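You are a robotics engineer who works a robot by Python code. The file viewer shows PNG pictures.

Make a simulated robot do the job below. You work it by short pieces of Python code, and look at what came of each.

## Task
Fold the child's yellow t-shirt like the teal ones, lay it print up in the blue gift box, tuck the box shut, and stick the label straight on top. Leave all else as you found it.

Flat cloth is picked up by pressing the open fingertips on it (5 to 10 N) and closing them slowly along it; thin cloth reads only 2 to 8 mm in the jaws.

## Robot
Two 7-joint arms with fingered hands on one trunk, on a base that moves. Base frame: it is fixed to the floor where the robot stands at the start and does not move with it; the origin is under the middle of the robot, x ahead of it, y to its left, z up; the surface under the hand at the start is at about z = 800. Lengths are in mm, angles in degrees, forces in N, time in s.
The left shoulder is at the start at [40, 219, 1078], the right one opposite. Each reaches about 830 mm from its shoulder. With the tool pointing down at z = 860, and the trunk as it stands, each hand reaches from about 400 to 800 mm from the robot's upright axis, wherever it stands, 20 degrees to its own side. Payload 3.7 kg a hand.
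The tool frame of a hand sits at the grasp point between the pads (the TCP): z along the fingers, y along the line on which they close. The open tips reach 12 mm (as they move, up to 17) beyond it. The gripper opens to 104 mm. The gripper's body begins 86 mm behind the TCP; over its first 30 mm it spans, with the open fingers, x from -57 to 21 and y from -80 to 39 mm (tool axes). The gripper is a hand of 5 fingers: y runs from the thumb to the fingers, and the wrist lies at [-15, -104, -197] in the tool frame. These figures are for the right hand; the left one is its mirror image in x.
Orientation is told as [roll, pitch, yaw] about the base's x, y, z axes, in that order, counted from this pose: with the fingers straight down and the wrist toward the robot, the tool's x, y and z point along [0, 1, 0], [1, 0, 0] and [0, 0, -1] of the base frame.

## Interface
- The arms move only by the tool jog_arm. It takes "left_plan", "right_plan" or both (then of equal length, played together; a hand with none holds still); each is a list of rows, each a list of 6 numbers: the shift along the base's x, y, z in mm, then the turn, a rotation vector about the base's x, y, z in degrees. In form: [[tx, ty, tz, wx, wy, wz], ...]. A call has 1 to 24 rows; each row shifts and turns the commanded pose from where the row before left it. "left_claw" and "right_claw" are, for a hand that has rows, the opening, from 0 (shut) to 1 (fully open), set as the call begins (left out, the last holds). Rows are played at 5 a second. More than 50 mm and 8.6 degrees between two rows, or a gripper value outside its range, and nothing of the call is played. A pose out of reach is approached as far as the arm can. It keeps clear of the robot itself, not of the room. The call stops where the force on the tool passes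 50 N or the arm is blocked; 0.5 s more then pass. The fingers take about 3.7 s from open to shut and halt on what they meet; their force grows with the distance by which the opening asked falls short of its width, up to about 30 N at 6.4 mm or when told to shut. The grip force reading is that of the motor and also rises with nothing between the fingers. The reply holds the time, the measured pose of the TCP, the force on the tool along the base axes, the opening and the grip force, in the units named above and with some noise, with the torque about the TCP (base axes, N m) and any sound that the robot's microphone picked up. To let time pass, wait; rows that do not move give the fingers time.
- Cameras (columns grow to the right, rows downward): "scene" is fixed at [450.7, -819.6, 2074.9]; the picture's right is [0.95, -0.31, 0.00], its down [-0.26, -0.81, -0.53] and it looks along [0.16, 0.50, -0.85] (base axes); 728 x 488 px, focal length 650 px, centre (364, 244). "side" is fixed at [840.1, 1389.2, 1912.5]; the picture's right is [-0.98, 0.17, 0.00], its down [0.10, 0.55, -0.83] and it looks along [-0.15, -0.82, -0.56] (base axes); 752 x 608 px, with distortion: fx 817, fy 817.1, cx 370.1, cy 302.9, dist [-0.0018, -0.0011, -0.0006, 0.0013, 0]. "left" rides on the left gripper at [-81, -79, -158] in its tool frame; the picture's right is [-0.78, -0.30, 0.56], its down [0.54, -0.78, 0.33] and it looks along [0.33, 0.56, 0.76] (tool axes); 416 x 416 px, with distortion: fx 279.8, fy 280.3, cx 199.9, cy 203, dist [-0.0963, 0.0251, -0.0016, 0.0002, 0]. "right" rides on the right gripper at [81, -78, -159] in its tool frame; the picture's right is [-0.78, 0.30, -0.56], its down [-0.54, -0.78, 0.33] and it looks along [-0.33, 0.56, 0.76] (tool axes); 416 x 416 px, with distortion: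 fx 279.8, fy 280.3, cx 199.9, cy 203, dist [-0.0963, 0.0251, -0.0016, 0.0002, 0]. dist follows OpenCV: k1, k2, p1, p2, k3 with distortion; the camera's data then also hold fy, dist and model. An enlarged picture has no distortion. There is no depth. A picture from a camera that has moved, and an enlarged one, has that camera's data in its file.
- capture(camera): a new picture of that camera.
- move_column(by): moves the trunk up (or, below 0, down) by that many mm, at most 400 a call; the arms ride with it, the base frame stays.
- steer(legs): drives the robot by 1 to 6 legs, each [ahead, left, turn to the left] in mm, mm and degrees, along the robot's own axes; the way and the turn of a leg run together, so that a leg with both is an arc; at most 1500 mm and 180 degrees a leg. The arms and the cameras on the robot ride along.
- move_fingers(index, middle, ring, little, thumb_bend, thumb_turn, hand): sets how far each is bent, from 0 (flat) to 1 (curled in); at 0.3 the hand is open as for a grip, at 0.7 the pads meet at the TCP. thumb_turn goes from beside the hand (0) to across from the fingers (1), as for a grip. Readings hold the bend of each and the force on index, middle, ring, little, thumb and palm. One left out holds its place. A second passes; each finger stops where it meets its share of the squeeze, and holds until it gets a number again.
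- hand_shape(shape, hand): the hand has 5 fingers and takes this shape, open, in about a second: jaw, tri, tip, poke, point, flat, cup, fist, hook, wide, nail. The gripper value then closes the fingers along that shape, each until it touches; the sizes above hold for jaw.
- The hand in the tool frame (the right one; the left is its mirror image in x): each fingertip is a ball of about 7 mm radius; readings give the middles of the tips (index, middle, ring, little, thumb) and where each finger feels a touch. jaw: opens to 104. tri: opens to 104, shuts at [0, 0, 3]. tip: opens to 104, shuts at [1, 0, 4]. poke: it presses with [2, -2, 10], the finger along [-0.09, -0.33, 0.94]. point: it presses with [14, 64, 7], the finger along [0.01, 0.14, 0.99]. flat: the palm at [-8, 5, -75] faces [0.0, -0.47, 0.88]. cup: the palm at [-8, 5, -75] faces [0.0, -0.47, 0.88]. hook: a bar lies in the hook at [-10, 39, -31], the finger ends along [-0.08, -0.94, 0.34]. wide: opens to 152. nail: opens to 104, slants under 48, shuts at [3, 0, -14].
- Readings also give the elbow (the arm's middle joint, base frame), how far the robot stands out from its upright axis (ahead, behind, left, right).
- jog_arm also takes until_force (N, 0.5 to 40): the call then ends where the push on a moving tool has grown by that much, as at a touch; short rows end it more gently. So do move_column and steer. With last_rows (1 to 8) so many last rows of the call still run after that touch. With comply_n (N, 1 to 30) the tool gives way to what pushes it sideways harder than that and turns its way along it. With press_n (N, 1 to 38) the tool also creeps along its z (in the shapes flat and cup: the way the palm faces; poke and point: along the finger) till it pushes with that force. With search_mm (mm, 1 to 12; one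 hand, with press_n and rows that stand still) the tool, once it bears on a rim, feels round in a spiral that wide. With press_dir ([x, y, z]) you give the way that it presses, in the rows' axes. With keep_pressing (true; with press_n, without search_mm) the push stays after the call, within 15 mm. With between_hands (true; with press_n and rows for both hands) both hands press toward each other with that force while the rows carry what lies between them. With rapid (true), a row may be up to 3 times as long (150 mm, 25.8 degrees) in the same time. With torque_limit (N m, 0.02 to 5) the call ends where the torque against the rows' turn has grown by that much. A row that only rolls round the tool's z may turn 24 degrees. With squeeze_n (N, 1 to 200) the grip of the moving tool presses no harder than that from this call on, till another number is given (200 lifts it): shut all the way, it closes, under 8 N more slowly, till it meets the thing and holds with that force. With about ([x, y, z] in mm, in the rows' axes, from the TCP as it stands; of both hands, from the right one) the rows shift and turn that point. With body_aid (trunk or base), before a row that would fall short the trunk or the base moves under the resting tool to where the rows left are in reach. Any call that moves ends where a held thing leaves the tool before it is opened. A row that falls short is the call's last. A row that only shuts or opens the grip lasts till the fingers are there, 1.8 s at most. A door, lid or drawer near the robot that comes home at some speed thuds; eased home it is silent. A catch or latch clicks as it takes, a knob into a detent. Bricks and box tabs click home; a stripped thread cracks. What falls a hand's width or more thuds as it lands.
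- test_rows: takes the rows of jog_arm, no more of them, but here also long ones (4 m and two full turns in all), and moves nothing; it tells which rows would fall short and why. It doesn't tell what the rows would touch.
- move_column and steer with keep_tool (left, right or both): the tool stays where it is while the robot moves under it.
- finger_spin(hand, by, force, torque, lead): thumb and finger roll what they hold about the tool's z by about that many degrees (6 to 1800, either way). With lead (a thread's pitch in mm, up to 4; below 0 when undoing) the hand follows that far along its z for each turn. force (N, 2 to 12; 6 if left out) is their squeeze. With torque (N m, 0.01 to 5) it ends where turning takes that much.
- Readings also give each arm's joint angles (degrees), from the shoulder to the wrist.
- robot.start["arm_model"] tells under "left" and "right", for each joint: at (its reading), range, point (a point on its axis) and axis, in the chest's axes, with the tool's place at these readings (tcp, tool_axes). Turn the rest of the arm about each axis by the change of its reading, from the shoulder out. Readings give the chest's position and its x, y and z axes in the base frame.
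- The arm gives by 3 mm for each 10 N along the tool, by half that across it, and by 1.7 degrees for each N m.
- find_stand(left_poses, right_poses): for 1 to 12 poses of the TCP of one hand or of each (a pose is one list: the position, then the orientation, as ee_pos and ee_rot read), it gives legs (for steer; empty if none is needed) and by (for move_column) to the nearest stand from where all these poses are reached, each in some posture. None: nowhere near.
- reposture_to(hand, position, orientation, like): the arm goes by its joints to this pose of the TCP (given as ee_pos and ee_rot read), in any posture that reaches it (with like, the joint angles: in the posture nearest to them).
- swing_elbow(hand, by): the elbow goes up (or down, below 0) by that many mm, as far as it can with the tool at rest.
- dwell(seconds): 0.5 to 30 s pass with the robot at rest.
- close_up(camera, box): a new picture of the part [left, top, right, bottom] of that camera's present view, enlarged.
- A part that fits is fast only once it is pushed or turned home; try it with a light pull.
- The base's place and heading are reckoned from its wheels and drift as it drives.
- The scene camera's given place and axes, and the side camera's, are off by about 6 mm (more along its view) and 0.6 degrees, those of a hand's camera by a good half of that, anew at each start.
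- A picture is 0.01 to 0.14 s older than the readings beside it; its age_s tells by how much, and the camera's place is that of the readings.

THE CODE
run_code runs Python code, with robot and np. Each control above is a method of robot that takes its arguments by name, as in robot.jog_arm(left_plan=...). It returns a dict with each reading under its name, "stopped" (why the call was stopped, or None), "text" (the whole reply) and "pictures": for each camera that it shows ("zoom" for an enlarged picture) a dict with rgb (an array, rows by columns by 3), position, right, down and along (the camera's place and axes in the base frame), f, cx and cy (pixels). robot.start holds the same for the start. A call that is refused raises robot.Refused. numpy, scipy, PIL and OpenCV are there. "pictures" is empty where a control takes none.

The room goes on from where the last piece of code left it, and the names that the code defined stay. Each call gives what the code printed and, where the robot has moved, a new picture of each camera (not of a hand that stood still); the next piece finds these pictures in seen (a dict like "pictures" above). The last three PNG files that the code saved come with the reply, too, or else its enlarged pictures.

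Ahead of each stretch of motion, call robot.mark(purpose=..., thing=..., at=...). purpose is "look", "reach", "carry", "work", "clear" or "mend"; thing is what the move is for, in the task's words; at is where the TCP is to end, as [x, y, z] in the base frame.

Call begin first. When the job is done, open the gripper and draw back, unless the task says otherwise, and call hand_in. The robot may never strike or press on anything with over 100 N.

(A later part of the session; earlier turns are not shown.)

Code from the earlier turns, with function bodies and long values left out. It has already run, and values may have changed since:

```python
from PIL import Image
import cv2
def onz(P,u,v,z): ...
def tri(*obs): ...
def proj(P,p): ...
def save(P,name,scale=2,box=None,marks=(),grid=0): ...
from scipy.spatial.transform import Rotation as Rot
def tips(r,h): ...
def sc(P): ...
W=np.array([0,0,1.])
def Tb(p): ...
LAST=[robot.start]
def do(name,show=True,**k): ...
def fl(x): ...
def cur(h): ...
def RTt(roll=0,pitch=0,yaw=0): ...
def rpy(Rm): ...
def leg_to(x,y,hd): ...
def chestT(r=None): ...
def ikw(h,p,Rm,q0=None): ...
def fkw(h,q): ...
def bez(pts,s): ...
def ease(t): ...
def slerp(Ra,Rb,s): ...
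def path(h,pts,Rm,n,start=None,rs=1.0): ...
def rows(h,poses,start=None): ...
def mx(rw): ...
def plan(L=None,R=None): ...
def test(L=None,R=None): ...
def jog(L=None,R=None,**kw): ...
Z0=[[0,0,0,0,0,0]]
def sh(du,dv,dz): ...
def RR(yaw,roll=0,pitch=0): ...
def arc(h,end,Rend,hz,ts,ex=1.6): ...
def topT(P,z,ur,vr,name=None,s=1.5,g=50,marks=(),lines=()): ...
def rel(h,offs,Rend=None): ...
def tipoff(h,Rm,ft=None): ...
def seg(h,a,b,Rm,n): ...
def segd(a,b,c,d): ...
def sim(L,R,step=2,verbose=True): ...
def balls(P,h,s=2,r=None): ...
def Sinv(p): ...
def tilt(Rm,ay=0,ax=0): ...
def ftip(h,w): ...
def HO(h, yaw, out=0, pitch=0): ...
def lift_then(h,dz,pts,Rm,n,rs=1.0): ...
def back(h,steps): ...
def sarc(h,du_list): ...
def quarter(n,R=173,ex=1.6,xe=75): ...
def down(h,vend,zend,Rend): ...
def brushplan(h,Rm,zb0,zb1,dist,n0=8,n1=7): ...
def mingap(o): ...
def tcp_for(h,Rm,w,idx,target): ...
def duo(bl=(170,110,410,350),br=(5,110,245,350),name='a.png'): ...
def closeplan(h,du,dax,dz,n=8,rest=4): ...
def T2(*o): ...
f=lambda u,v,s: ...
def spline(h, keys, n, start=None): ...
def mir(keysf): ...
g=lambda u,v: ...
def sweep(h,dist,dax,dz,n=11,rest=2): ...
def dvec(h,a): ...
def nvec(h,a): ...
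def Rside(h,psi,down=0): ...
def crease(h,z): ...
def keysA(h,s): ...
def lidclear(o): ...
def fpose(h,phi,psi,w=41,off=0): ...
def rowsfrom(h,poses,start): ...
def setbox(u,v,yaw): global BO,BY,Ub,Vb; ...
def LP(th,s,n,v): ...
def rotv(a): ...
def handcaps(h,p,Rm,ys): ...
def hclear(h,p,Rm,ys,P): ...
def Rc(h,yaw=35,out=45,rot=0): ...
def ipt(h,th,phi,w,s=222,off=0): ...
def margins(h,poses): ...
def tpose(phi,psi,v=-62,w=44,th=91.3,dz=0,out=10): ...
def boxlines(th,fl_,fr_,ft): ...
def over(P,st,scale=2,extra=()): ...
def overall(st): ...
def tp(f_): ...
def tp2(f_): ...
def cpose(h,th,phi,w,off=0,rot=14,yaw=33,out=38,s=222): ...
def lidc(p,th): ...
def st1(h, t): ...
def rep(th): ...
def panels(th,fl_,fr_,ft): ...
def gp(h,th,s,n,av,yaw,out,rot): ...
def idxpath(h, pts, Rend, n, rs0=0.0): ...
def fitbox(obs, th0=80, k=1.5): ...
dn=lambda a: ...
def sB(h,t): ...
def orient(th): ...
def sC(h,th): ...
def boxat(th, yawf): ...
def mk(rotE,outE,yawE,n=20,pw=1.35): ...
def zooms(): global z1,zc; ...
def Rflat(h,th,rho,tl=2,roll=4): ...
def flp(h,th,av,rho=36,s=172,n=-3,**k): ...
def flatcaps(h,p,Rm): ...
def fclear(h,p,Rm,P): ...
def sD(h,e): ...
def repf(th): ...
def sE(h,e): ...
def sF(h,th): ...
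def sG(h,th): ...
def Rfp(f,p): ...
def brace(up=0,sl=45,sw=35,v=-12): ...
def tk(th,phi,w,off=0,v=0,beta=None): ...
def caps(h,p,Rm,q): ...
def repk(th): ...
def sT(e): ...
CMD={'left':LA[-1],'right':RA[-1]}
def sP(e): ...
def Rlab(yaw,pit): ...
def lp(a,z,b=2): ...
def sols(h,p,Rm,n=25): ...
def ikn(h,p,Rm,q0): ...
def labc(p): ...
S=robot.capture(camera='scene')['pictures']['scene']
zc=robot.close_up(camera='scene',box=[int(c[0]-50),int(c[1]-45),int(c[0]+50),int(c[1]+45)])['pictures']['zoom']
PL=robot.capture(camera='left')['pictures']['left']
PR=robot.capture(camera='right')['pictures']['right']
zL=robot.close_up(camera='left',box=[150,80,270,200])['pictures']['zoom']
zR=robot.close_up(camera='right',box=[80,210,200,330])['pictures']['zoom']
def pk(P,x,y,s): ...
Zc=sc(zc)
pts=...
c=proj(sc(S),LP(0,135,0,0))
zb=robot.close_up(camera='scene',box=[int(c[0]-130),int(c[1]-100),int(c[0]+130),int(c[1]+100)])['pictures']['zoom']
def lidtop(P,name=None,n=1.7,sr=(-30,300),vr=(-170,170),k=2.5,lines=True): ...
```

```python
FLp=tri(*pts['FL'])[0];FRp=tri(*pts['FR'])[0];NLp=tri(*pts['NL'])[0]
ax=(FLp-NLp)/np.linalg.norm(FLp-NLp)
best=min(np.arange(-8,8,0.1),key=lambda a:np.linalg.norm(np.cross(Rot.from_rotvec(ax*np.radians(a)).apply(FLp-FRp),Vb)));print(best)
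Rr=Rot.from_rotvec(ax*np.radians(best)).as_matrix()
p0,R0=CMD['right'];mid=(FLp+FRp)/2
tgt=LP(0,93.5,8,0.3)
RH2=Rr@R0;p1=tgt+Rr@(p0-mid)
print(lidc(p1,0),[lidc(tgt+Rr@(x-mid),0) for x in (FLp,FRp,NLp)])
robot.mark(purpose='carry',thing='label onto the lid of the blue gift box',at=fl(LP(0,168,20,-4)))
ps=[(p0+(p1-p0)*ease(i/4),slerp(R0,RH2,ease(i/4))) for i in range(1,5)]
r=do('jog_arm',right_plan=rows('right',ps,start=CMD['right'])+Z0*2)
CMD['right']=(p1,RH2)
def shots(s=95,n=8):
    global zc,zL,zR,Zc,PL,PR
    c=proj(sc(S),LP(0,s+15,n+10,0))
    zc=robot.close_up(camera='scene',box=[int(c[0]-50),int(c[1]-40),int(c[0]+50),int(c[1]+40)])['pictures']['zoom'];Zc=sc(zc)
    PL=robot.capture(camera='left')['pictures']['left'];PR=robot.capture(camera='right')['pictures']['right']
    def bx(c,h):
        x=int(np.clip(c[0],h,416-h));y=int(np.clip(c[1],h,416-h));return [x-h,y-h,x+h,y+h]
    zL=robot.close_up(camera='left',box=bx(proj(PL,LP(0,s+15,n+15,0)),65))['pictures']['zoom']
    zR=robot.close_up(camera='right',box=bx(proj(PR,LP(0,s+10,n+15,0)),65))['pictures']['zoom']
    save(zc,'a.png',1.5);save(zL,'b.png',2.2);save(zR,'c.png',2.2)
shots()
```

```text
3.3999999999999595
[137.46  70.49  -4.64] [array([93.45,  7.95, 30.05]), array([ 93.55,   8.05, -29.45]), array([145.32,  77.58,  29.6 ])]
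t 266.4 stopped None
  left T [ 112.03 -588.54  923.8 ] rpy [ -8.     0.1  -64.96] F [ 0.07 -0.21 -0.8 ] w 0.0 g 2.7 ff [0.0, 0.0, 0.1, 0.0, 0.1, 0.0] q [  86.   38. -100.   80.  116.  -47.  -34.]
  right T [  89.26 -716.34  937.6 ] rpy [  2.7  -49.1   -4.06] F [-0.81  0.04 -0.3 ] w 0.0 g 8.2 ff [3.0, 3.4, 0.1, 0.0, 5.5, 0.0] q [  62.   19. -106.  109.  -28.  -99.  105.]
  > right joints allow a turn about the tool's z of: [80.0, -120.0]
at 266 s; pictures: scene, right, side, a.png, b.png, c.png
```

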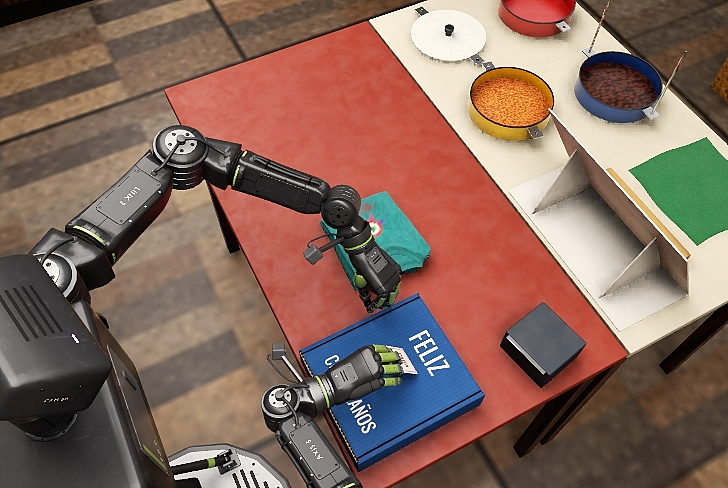

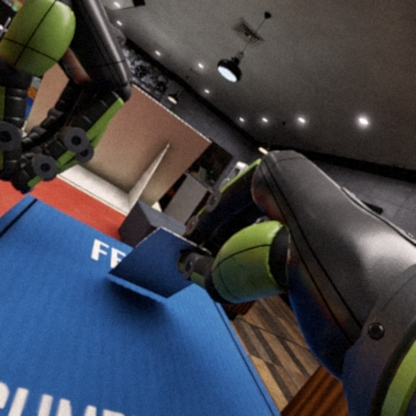

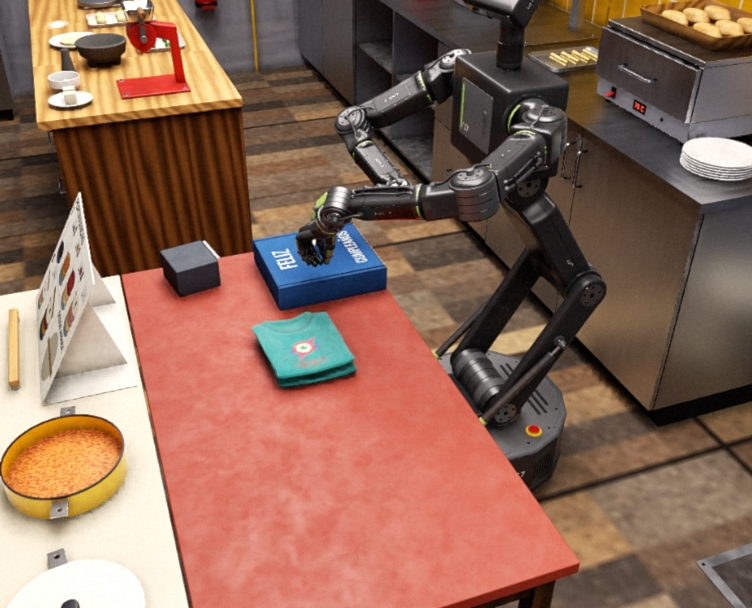

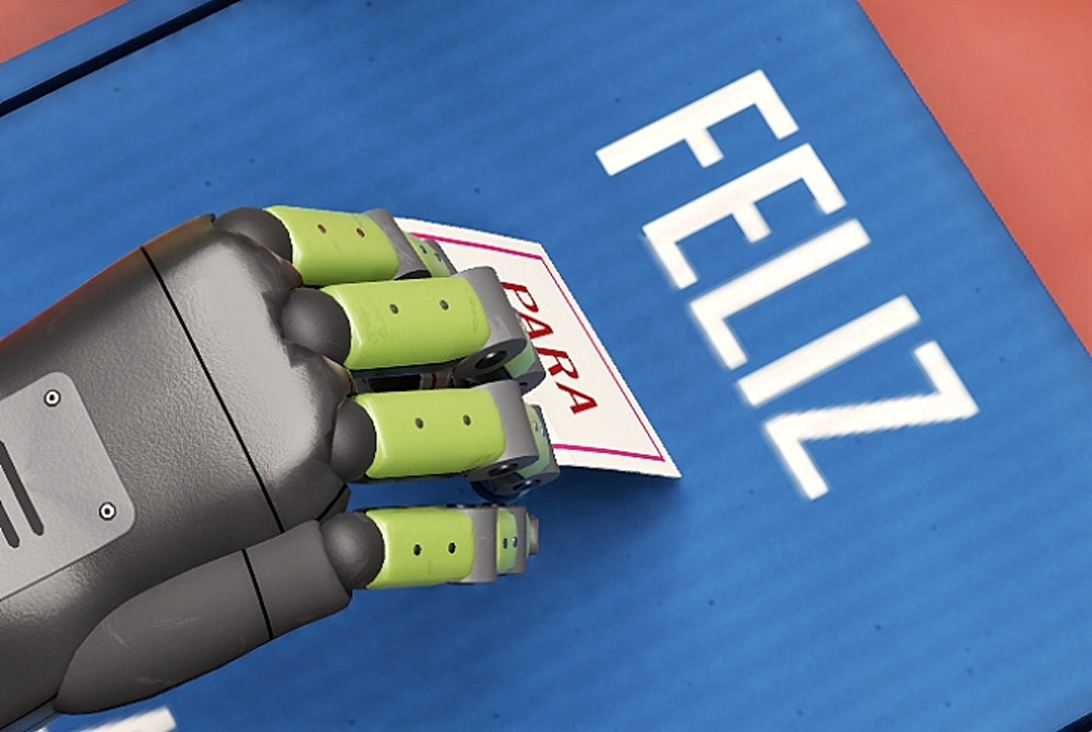

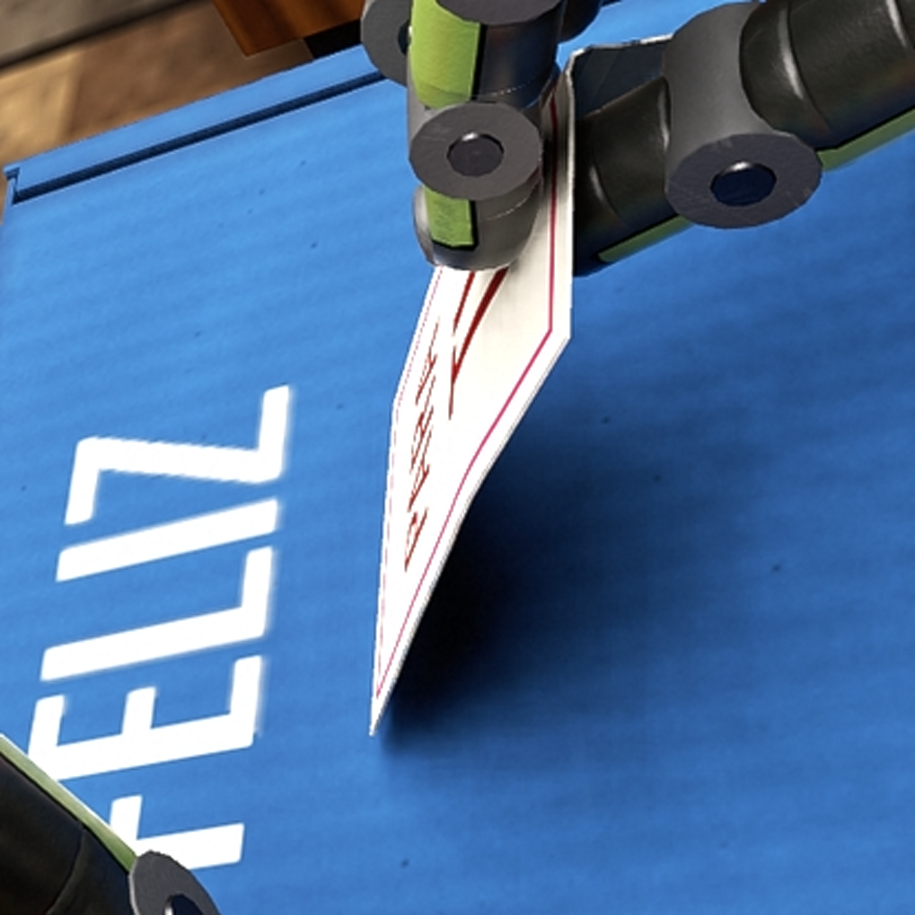

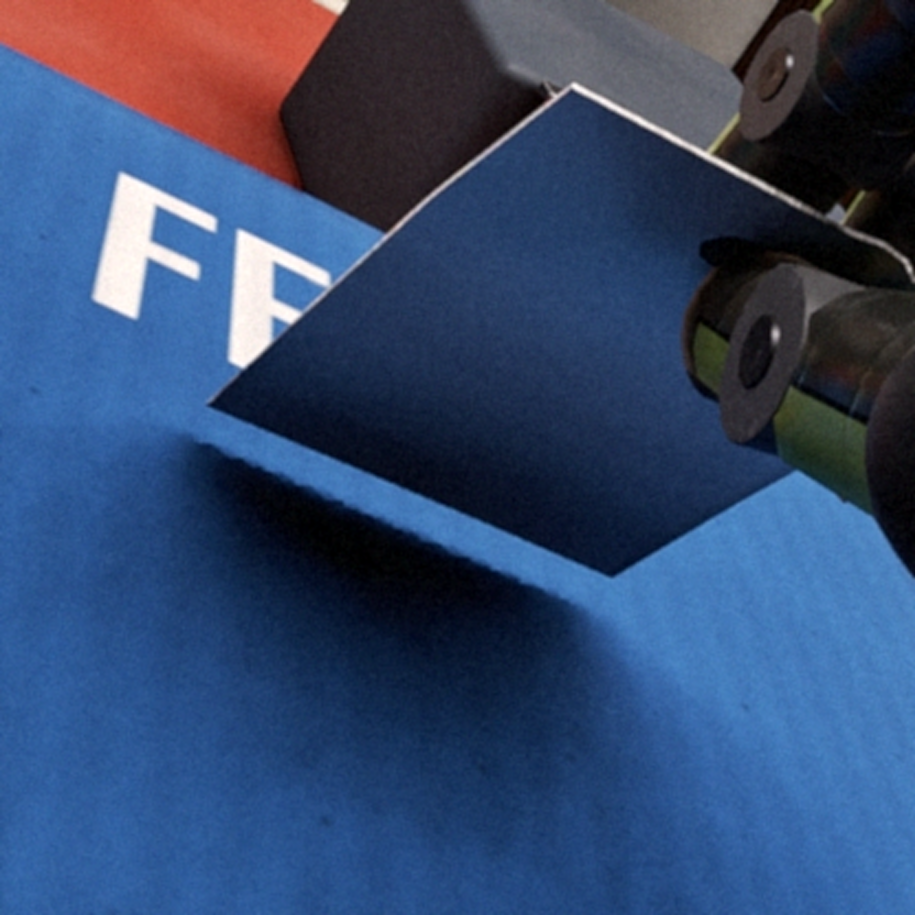

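```python
pts={'FL':[pk(Zc,542,244,1.5),pk(zL,372,736,2.2),pk(zR,206,405,2.2)],
'FR':[pk(Zc,681,477,1.5),pk(zL,392,410,2.2),pk(zR,613,577,2.2)],
'NL':[pk(zL,571,338,2.2),pk(zR,573,84,2.2)],
'Fbl':[pk(Zc,596,154,1.5),pk(zR,92,299,2.2)],
'Zbr':[pk(Zc,811,499,1.5),pk(zL,289,386,2.2)],
}
for k,o in pts.items():
    p,e=tri(*o);print(k,lidc(p,0),e)
    if len(o)==3:
        for a,b in((0,1),(0,2),(1,2)):
            p,e=tri(o[a],o[b]);print('   ',a,b,lidc(p,0),e)
print(lidc(cur('right')[0],0), [lidc(t,0) for t in tips(LAST[0],'right')])
print(lidc(cur('left')[0],0), [lidc(t,0) for t in tips(LAST[0],'left')])
```

```text
FL [92.63  7.29 28.68] [1.1, 2.3, 2.5]
    0 1 [92.19  6.15 30.04] [1.1, 1.1]
    0 2 [94.66  9.3  27.64] [1.0, 1.0]
    1 2 [89.74  4.96 26.99] [2.0, 2.0]
FR [ 92.81   7.65 -30.41] [1.4, 2.7, 2.2]
    0 1 [ 92.15   5.65 -29.52] [1.6, 1.6]
    0 2 [ 94.9    9.76 -31.22] [0.1, 0.1]
    1 2 [ 90.08   5.92 -32.24] [2.1, 2.1]
NL [145.23  76.51  29.  ] [1.3, 1.3]
Fbl [72.28  4.58 41.92] [1.0, 1.0]
Zbr [ 69.29   0.24 -45.29] [1.1, 1.1]
[137.94  70.6   -5.67] [array([132.38,  71.63,   1.53]), array([135.73,  69.48, -16.27]), array([139.22,  69.9 , -33.33]), array([147.49,  78.91, -47.11]), array([140.64,  63.77,  -4.22])]
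[113.17  56.8  121.75] [array([117.25,  54.4 , 116.2 ]), array([101.51,  52.13, 124.24]), array([ 86.19,  52.18, 129.58]), array([ 71.32,  62.54, 133.81]), array([114.56,  54.91, 128.14])]
at 266 s; pictures: none, as the robot has not moved
```

```python
p0,R0=CMD['right'];c0=lidc(cur('right')[0],0);print(c0,lidc(p0,0))
off=lidc(p0,0)-c0
# pinch path about the far edge at s=92.7,n=2
E=np.array([92.7,2.0]);d=np.array([1.4,2.9])
ph0=np.degrees(np.arctan2(60.2,43.8));ps=[]
seq=[(ph0,74.4+2.5),(ph0,74.0),(50,74.0),(44,74.2),(36,73.8),(28,73.0),(21,72.2),(16,71.5),(13.2,71.0)]
for ph,L_ in seq:
    q=E+L_*np.array([np.cos(np.radians(ph)),np.sin(np.radians(ph))])+d
    if L_>75: q=np.array([c0[0],c0[1]-3.0])
    elif ph==ph0: q=np.array([c0[0],c0[1]-6.2])
    ps.append((LP(0,q[0]+off[0],q[1]+off[1],c0[2]+off[2]+0.3),R0));print(q)
t=robot.test_rows(right_plan=rows('right',ps,start=CMD['right']));print(t['text'])
for out in(8,0,-8):
  for s_ in(112,118,125):
    Lp=[(LP(0,s_,13.5,-5),HO('left',-65,out))]
    print(out,s_,end=' ');sim(Lp,[ps[-1]],1)
```

```text
[137.94  70.6   -5.67] [137.46  70.49  -4.64]
[137.94  67.6 ]
[137.94  64.4 ]
[141.67  61.59]
[147.48  56.44]
[153.81  48.28]
[158.56  39.17]
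[161.5   30.77]
[162.83  24.61]
[163.22  21.11]
every row is in reach
right fingertips at the last pose, as now bent (base frame): [[634.0, -397.0, 889.0], [635.0, -415.0, 887.0], [633.0, -432.0, 888.0], [628.0, -448.0, 896.0], [627.0, -404.0, 881.0]]
8 112 0  l [ 115. -715.  880.] e0 m43 r [  64. -715.  888.] e0 m23 gap 7 ('fing', 'fing')
8 118 0  l [ 109. -715.  880.] e0 m44 r [  64. -715.  888.] e0 m23 gap 1 ('fing', 'fing')
8 125 0  l [ 102. -715.  880.] e0 m45 r [  64. -715.  888.] e0 m23 gap -6 ('fing', 'fing')
0 112 0  l [ 115. -715.  880.] e0 m44 r [  64. -715.  888.] e0 m23 gap 3 ('fing', 'fing')
0 118 0  l [ 109. -715.  880.] e0 m45 r [  64. -715.  888.] e0 m23 gap -3 ('fing', 'fing')
0 125 0  l [ 102. -715.  880.] e0 m46 r [  64. -715.  888.] e0 m23 gap -10 ('fing', 'fing')
-8 112 0  l [ 115. -715.  880.] e0 m45 r [  64. -715.  888.] e0 m23 gap -1 ('fing', 'fing')
-8 118 0  l [ 109. -715.  880.] e0 m46 r [  64. -715.  888.] e0 m23 gap -7 ('fing', 'fing')
-8 125 0  l [ 102. -715.  880.] e0 m47 r [  64. -715.  888.] e0 m23 gap -14 ('fing', 'fing')
at 266 s; pictures: scene, side
```

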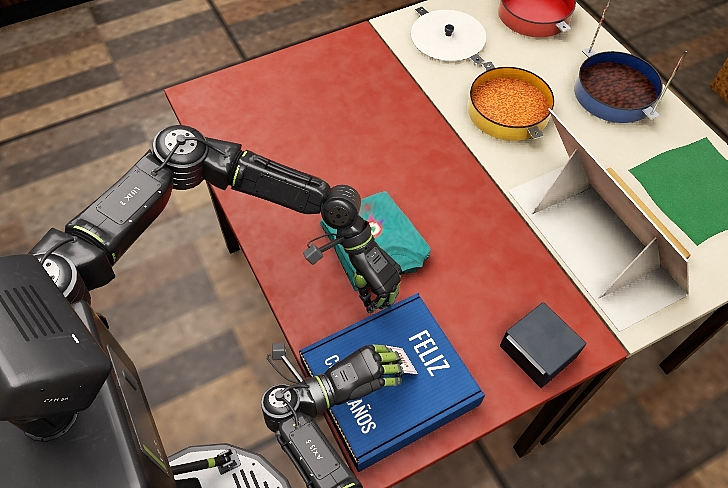

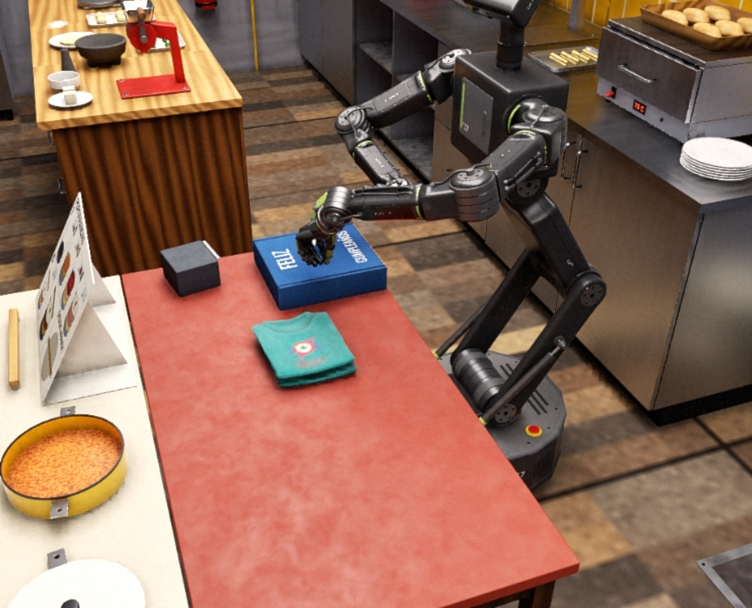

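```python
ps=ps[:7]+[(LP(0,162.0+off[0],27.5+off[1],c0[2]+off[2]+0.3),R0)]
robot.mark(purpose='carry',thing='label onto the lid of the blue gift box',at=fl(ps[-1][0]))
r=do('jog_arm',right_plan=rows('right',ps,start=CMD['right'])+Z0*2)
CMD['right']=ps[-1]
shots(110,0)
```

```text
t 268.5 stopped None
  left T [ 112.01 -588.64  923.8 ] rpy [ -8.     0.1  -64.96] F [-0.35 -0.25 -0.8 ] w 0.0 g 3.5 ff [0.0, 0.0, 0.0, 0.0, 0.0, 0.0] q [  86.   38. -100.   80.  116.  -47.  -34.]
  right T [  64.84 -715.63  894.2 ] rpy [  2.7  -49.1   -3.96] F [-1.15 -0.21  0.5 ] w 0.0 g 8.3 ff [3.0, 3.1, 0.0, 0.0, 5.4, 0.0] q [  58.   18. -110.  106.  -32. -101.  110.]
  > right joints allow a turn about the tool's z of: [90.0, -130.0]
at 269 s; pictures: scene, right, side, a.png, b.png, c.png
```

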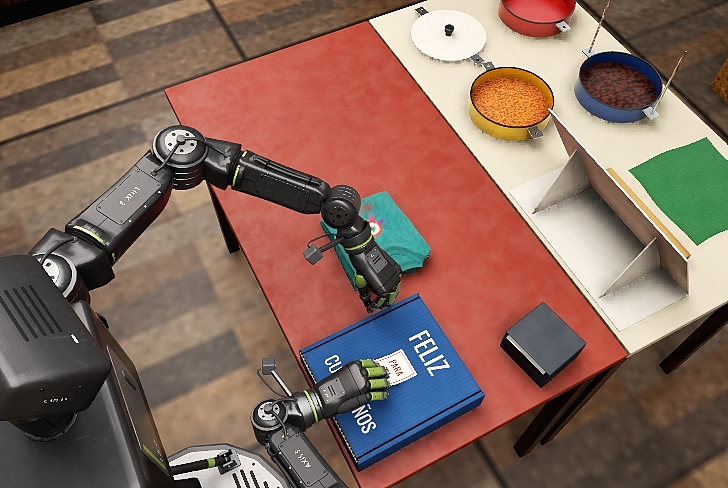

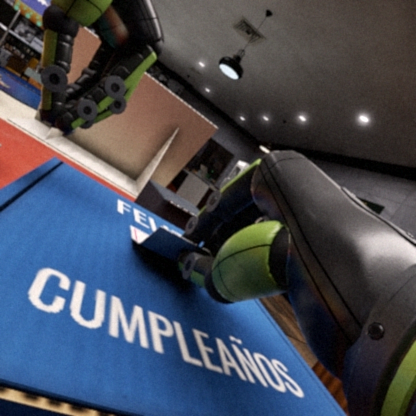

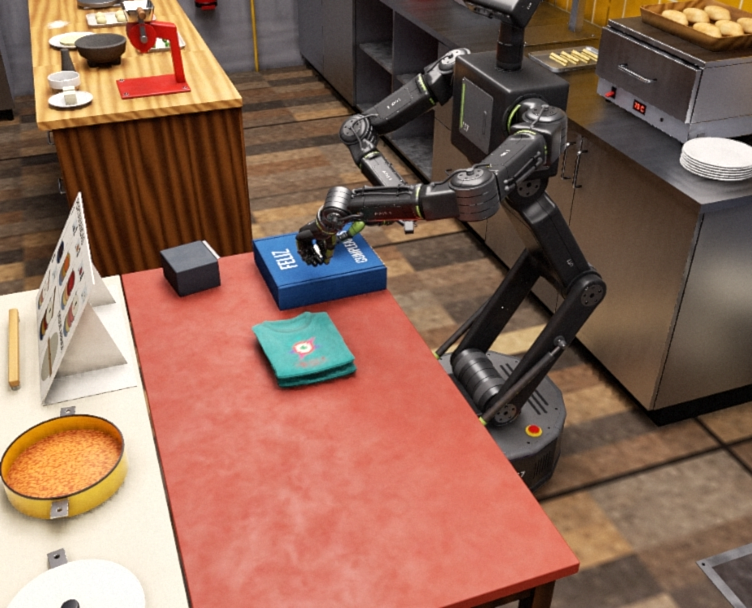

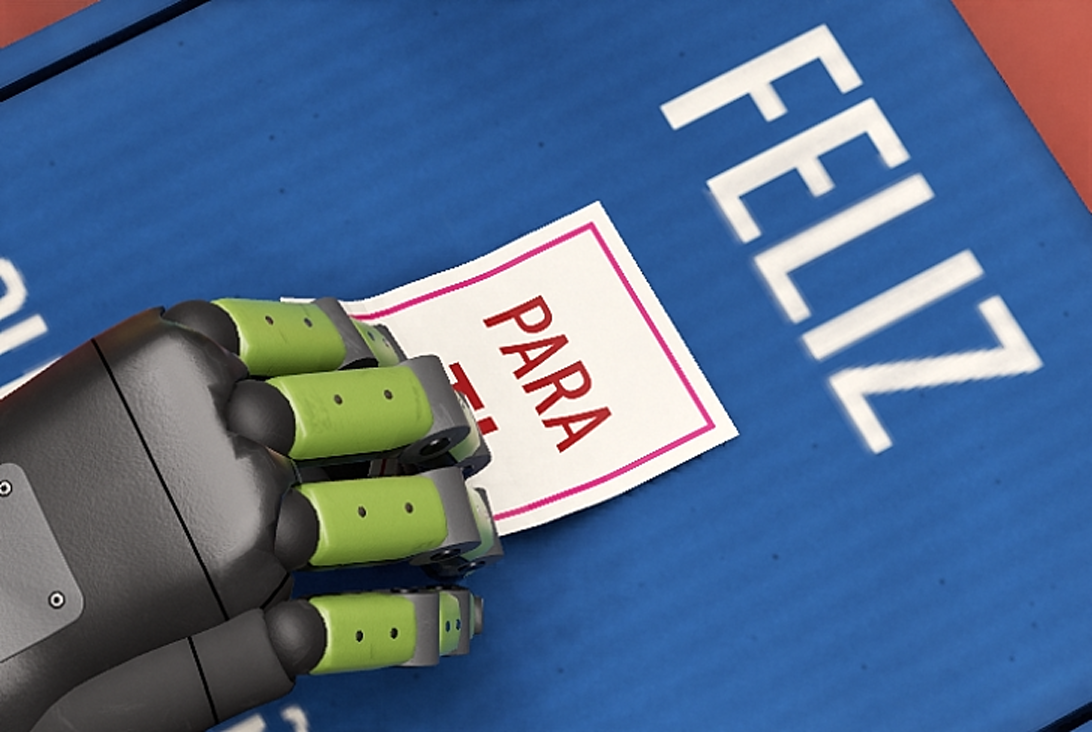

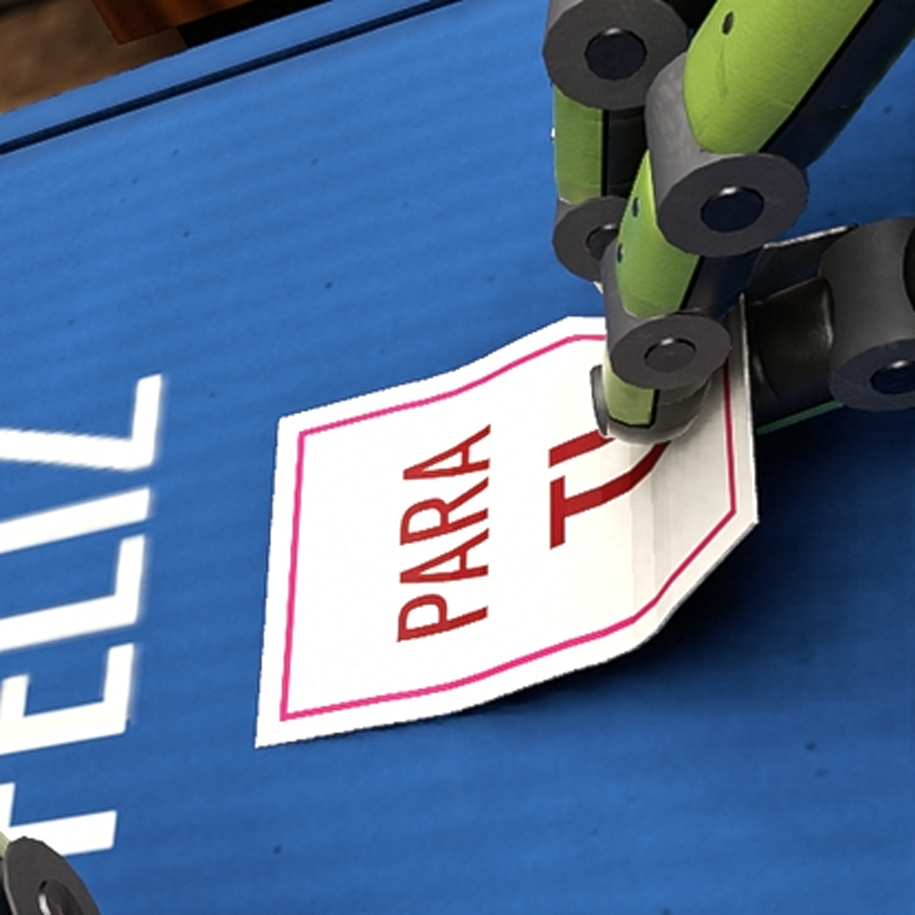

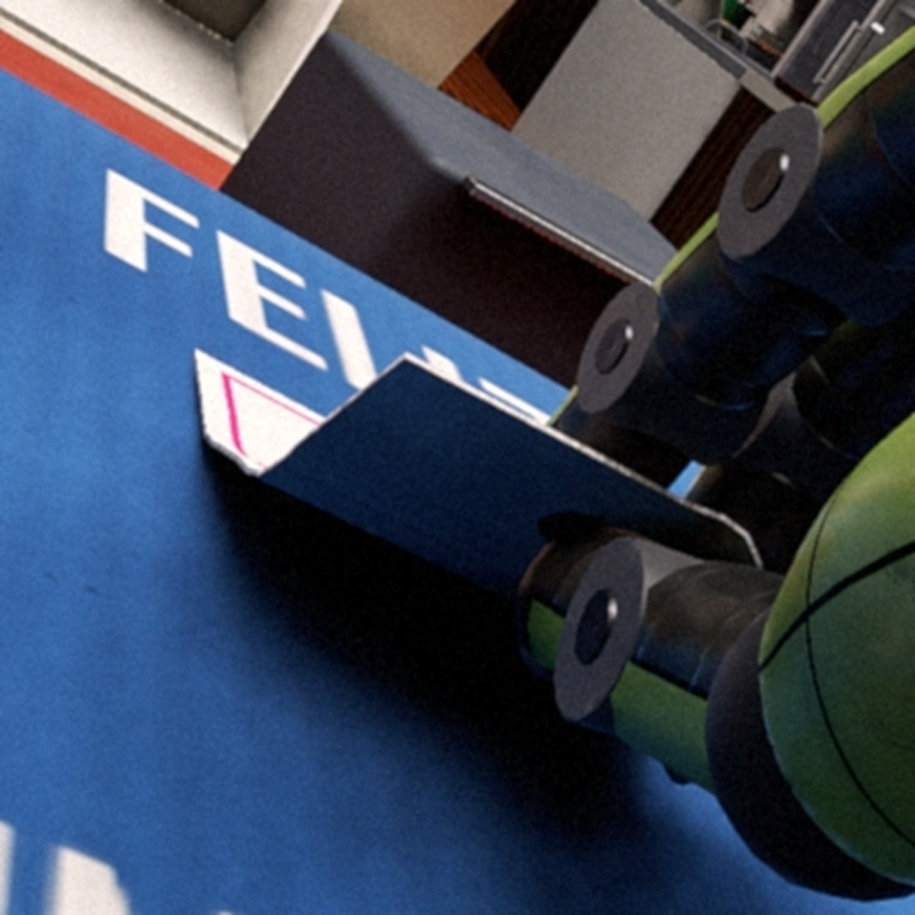

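```python
a=lidtop(Zc,'a.png',n=2,sr=(20,190),vr=(-80,80),k=5)
b=lidtop(zL,'b.png',n=2,sr=(20,190),vr=(-80,80),k=5)
for nm,o in (('FL',pk(Zc,599,201,1.5)),('FR',pk(Zc,739,433,1.5)),('Fbl',pk(Zc,660,107,1.5)),('Zbr',pk(Zc,875,454,1.5)),('FLl',pk(zL,256,747,2.2)),('FRl',pk(zL,279,416,2.2))):
    print(nm,lidc(onz(*o,869),0))
for out in(8,14,20):
  for yaw in(-65,-50,-80):
    for s_ in(112,):
        Rl=HO('left',yaw,out)
        Lp=[(LP(0,s_,13.5,-5),Rl)]
        tp=np.array(LAST[0]['left_fingertips'])@Rl.T
        print(out,yaw,s_,[tuple(np.round(lidc(Lp[0][0]+x,0)).astype(int).tolist()) for x in tp],end=' ');sim(Lp,None,1)
```

```text
FL [93.85  2.   31.26]
FR [ 94.09   2.   -28.61]
Fbl [70.93  2.   44.12]
Zbr [ 70.97   2.   -46.24]
FLl [91.2   2.   31.92]
FRl [ 91.55   2.   -28.51]
8 -65 112 [(116, 11, -11), (100, 9, -3), (85, 9, 3), (70, 19, 7), (113, 12, 1)] 0  l [ 115. -715.  880.] e0 m43 r [  65. -716.  894.] e0 m23 gap 7 ('fing', 'fing')
8 -50 112 [(115, 11, -11), (101, 9, 0), (88, 9, 10), (75, 19, 17), (115, 12, 1)] 0  l [ 115. -715.  880.] e0 m45 r [  65. -716.  894.] e0 m23 gap 2 ('thumb', 'fing')
8 -80 112 [(117, 11, -9), (100, 9, -6), (84, 9, -4), (68, 19, -4), (112, 12, 2)] 0  l [ 115. -715.  880.] e0 m38 r [  65. -716.  894.] e0 m23 gap 3 ('fing', 'fing')
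14 -65 112 [(116, 12, -11), (101, 8, -3), (86, 6, 3), (70, 15, 7), (114, 11, 1)] 0  l [ 115. -715.  880.] e0 m42 r [  65. -716.  894.] e0 m23 gap 10 ('fing', 'fing')
14 -50 112 [(115, 12, -12), (102, 8, 0), (88, 6, 9), (74, 15, 18), (115, 11, 1)] 0  l [ 115. -715.  880.] e0 m45 r [  65. -716.  894.] e0 m23 gap 4 ('thumb', 'fing')
14 -80 112 [(118, 12, -9), (101, 8, -6), (85, 6, -5), (68, 15, -4), (112, 11, 1)] 0  l [ 115. -715.  880.] e0 m35 r [  65. -716.  894.] e0 m23 gap 6 ('fing', 'fing')
20 -65 112 [(116, 12, -11), (101, 7, -3), (86, 3, 2), (70, 10, 7), (114, 11, 1)] 0  l [ 115. -715.  880.] e0 m39 r [  65. -716.  894.] e0 m23 gap 12 ('thumb', 'fing')
20 -50 112 [(115, 12, -12), (102, 7, 0), (89, 3, 9), (74, 10, 18), (115, 11, 1)] 0  l [ 115. -715.  880.] e0 m45 r [  65. -716.  894.] e0 m23 gap 6 ('thumb', 'fing')
20 -80 112 [(118, 12, -9), (101, 7, -6), (85, 3, -5), (68, 10, -4), (112, 11, 1)] 0  l [ 115. -715.  880.] e0 m30 r [  65. -716.  894.] e0 m23 gap 8 ('fing', 'fing')
at 269 s; pictures: a.png, b.png
```

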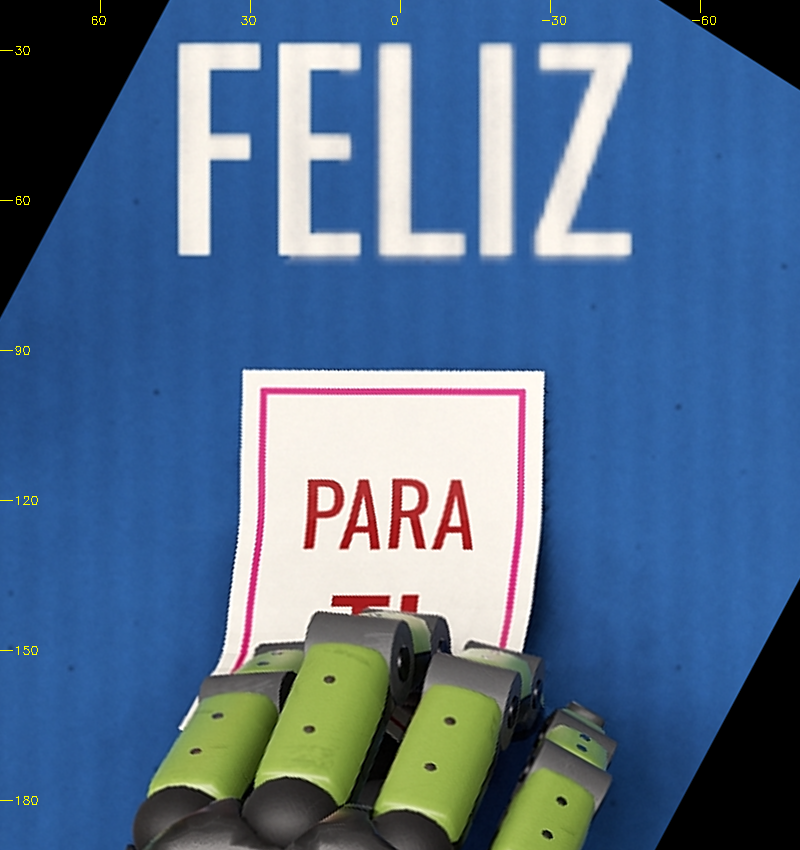

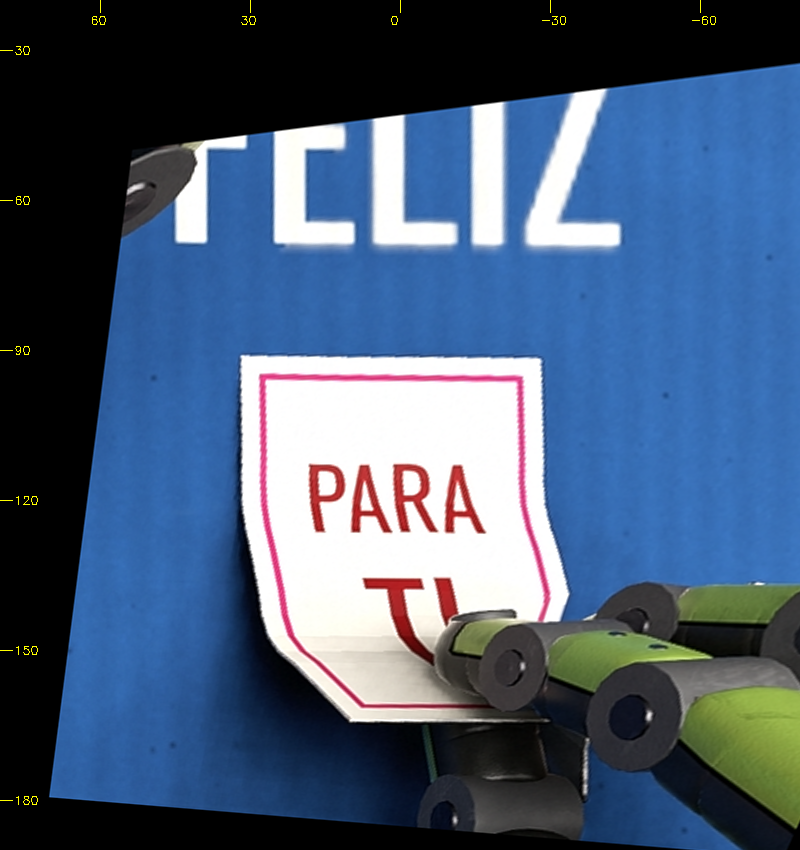

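```python
RLp=HO('left',-65,6)
tgt=LP(0,113.5,16.5,-1)
Lp=path('left',[LP(0,110,52,40),LP(0,112,40,-1),tgt],RLp,8)
t=test(Lp,None);sim(Lp,None,2)
print([np.round(lidc(tgt+RLp@np.array(x),0),1) for x in LAST[0]['left_fingertips']])
```

```text
{'left_plan': (np.float64(22.3), np.float64(0.3))}
every row is in reach
left fingertips at the last pose, as now bent (base frame): [[676.0, -400.0, 880.0], [689.0, -389.0, 880.0], [704.0, -380.0, 881.0], [717.0, -373.0, 891.0], [676.0, -387.0, 882.0]]
1  l [ 113. -614.  922.] e0 m52 r [  65. -716.  894.] e0 m23 gap 57 ('fing', 'fing')
3  l [ 115. -657.  916.] e0 m53 r [  65. -716.  894.] e0 m28 gap 25 ('fing', 'fing')
5  l [ 115. -697.  904.] e0 m47 r [  65. -716.  894.] e0 m32 gap 6 ('fing', 'fing')
7  l [ 114. -711.  884.] e0 m45 r [  65. -716.  894.] e0 m36 gap 5 ('fing', 'fing')
[array([117.5,  13.9,  -6.5]), array([101.7,  12.2,   1.5]), array([86.4, 12.9,  6.9]), array([71.9, 23.8, 10.9]), array([114.8,  14.6,   5.4])]
at 269 s; pictures: scene, side
```

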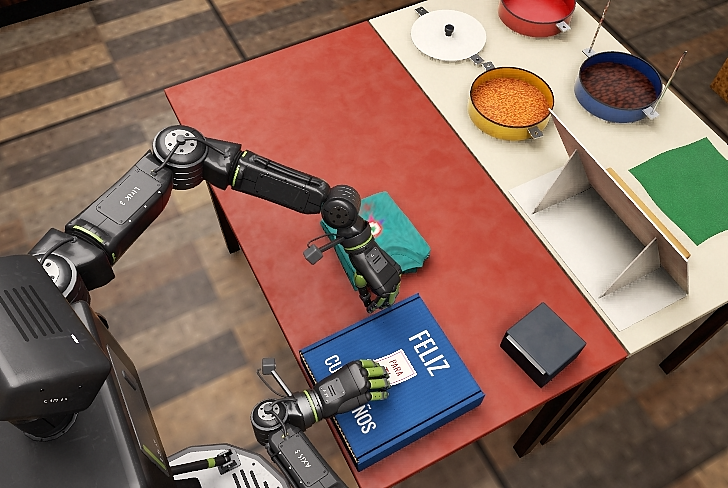

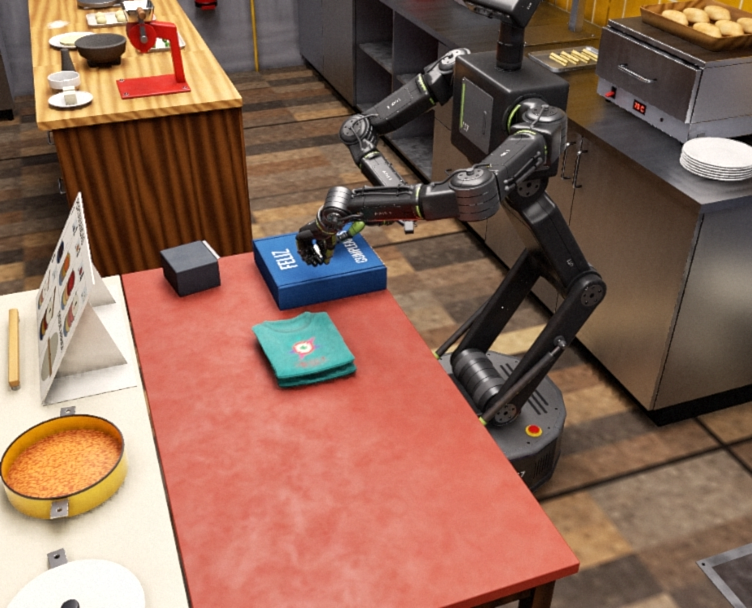

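```python
robot.mark(purpose='work',thing='press the label onto the lid',at=fl(LP(0,113.5,12,-1)))
r=jog(Lp,None)
CMD['left']=Lp[-1]
r=do('jog_arm',left_plan=[[0,0,-2,0,0,0]]*6,until_force=4)
print(lidc(cur('left')[0],0))
shots(125,0)
```

```text
t 270.6 stopped None
  left T [ 113.23 -712.6   883.2 ] rpy [ -6.3    0.   -65.06] F [-0.13 -0.18 -0.6 ] w 0.0 g 2.8 ff [0.1, 0.0, 0.1, 0.0, 0.0, 0.0] q [  84.   20. -106.   74.  109.  -37.  -21.]
  right T [  65.25 -716.2   894.5 ] rpy [  2.7  -49.1   -4.06] F [-0.13  0.43  0.5 ] w 0.0 g 8.7 ff [3.4, 2.7, 0.0, 0.0, 5.5, 0.1] q [  58.   18. -110.  106.  -32. -101.  110.]
  > left joints allow a turn about the tool's z of: [50.0, -10.0]
t 271.8 stopped stopped in row 4 (left hand): the force on the tool changed by as much as was asked; the commanded pose now lies on the row's line, as far along as the tool got
  left T [ 114.35 -712.59  881.8 ] rpy [ -6.2   -0.1  -65.06] F [-0.51 -0.62  1.3 ] w 0.0 g 2.7 ff [0.1, 2.4, 0.0, 0.0, 0.1, 0.0] q [  84.   20. -106.   74.  109.  -37.  -22.]
  right T [  65.1  -716.48  894.7 ] rpy [  2.8  -49.1   -4.06] F [-0.11  0.53  1.5 ] w 0.0 g 8.7 ff [4.0, 2.0, 0.1, 0.0, 4.7, 0.0] q [  58.   18. -110.  106.  -32. -101.  110.]
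  > left joints allow a turn about the tool's z of: [50.0, -10.0]
  > stopped in row 4 (left hand): the force on the tool changed by as much as was asked; the commanded pose now lies on the row's line, as far along as the tool got
[112.8   14.8   -2.32]
at 272 s; pictures: scene, left, side, a.png, b.png, c.png
```

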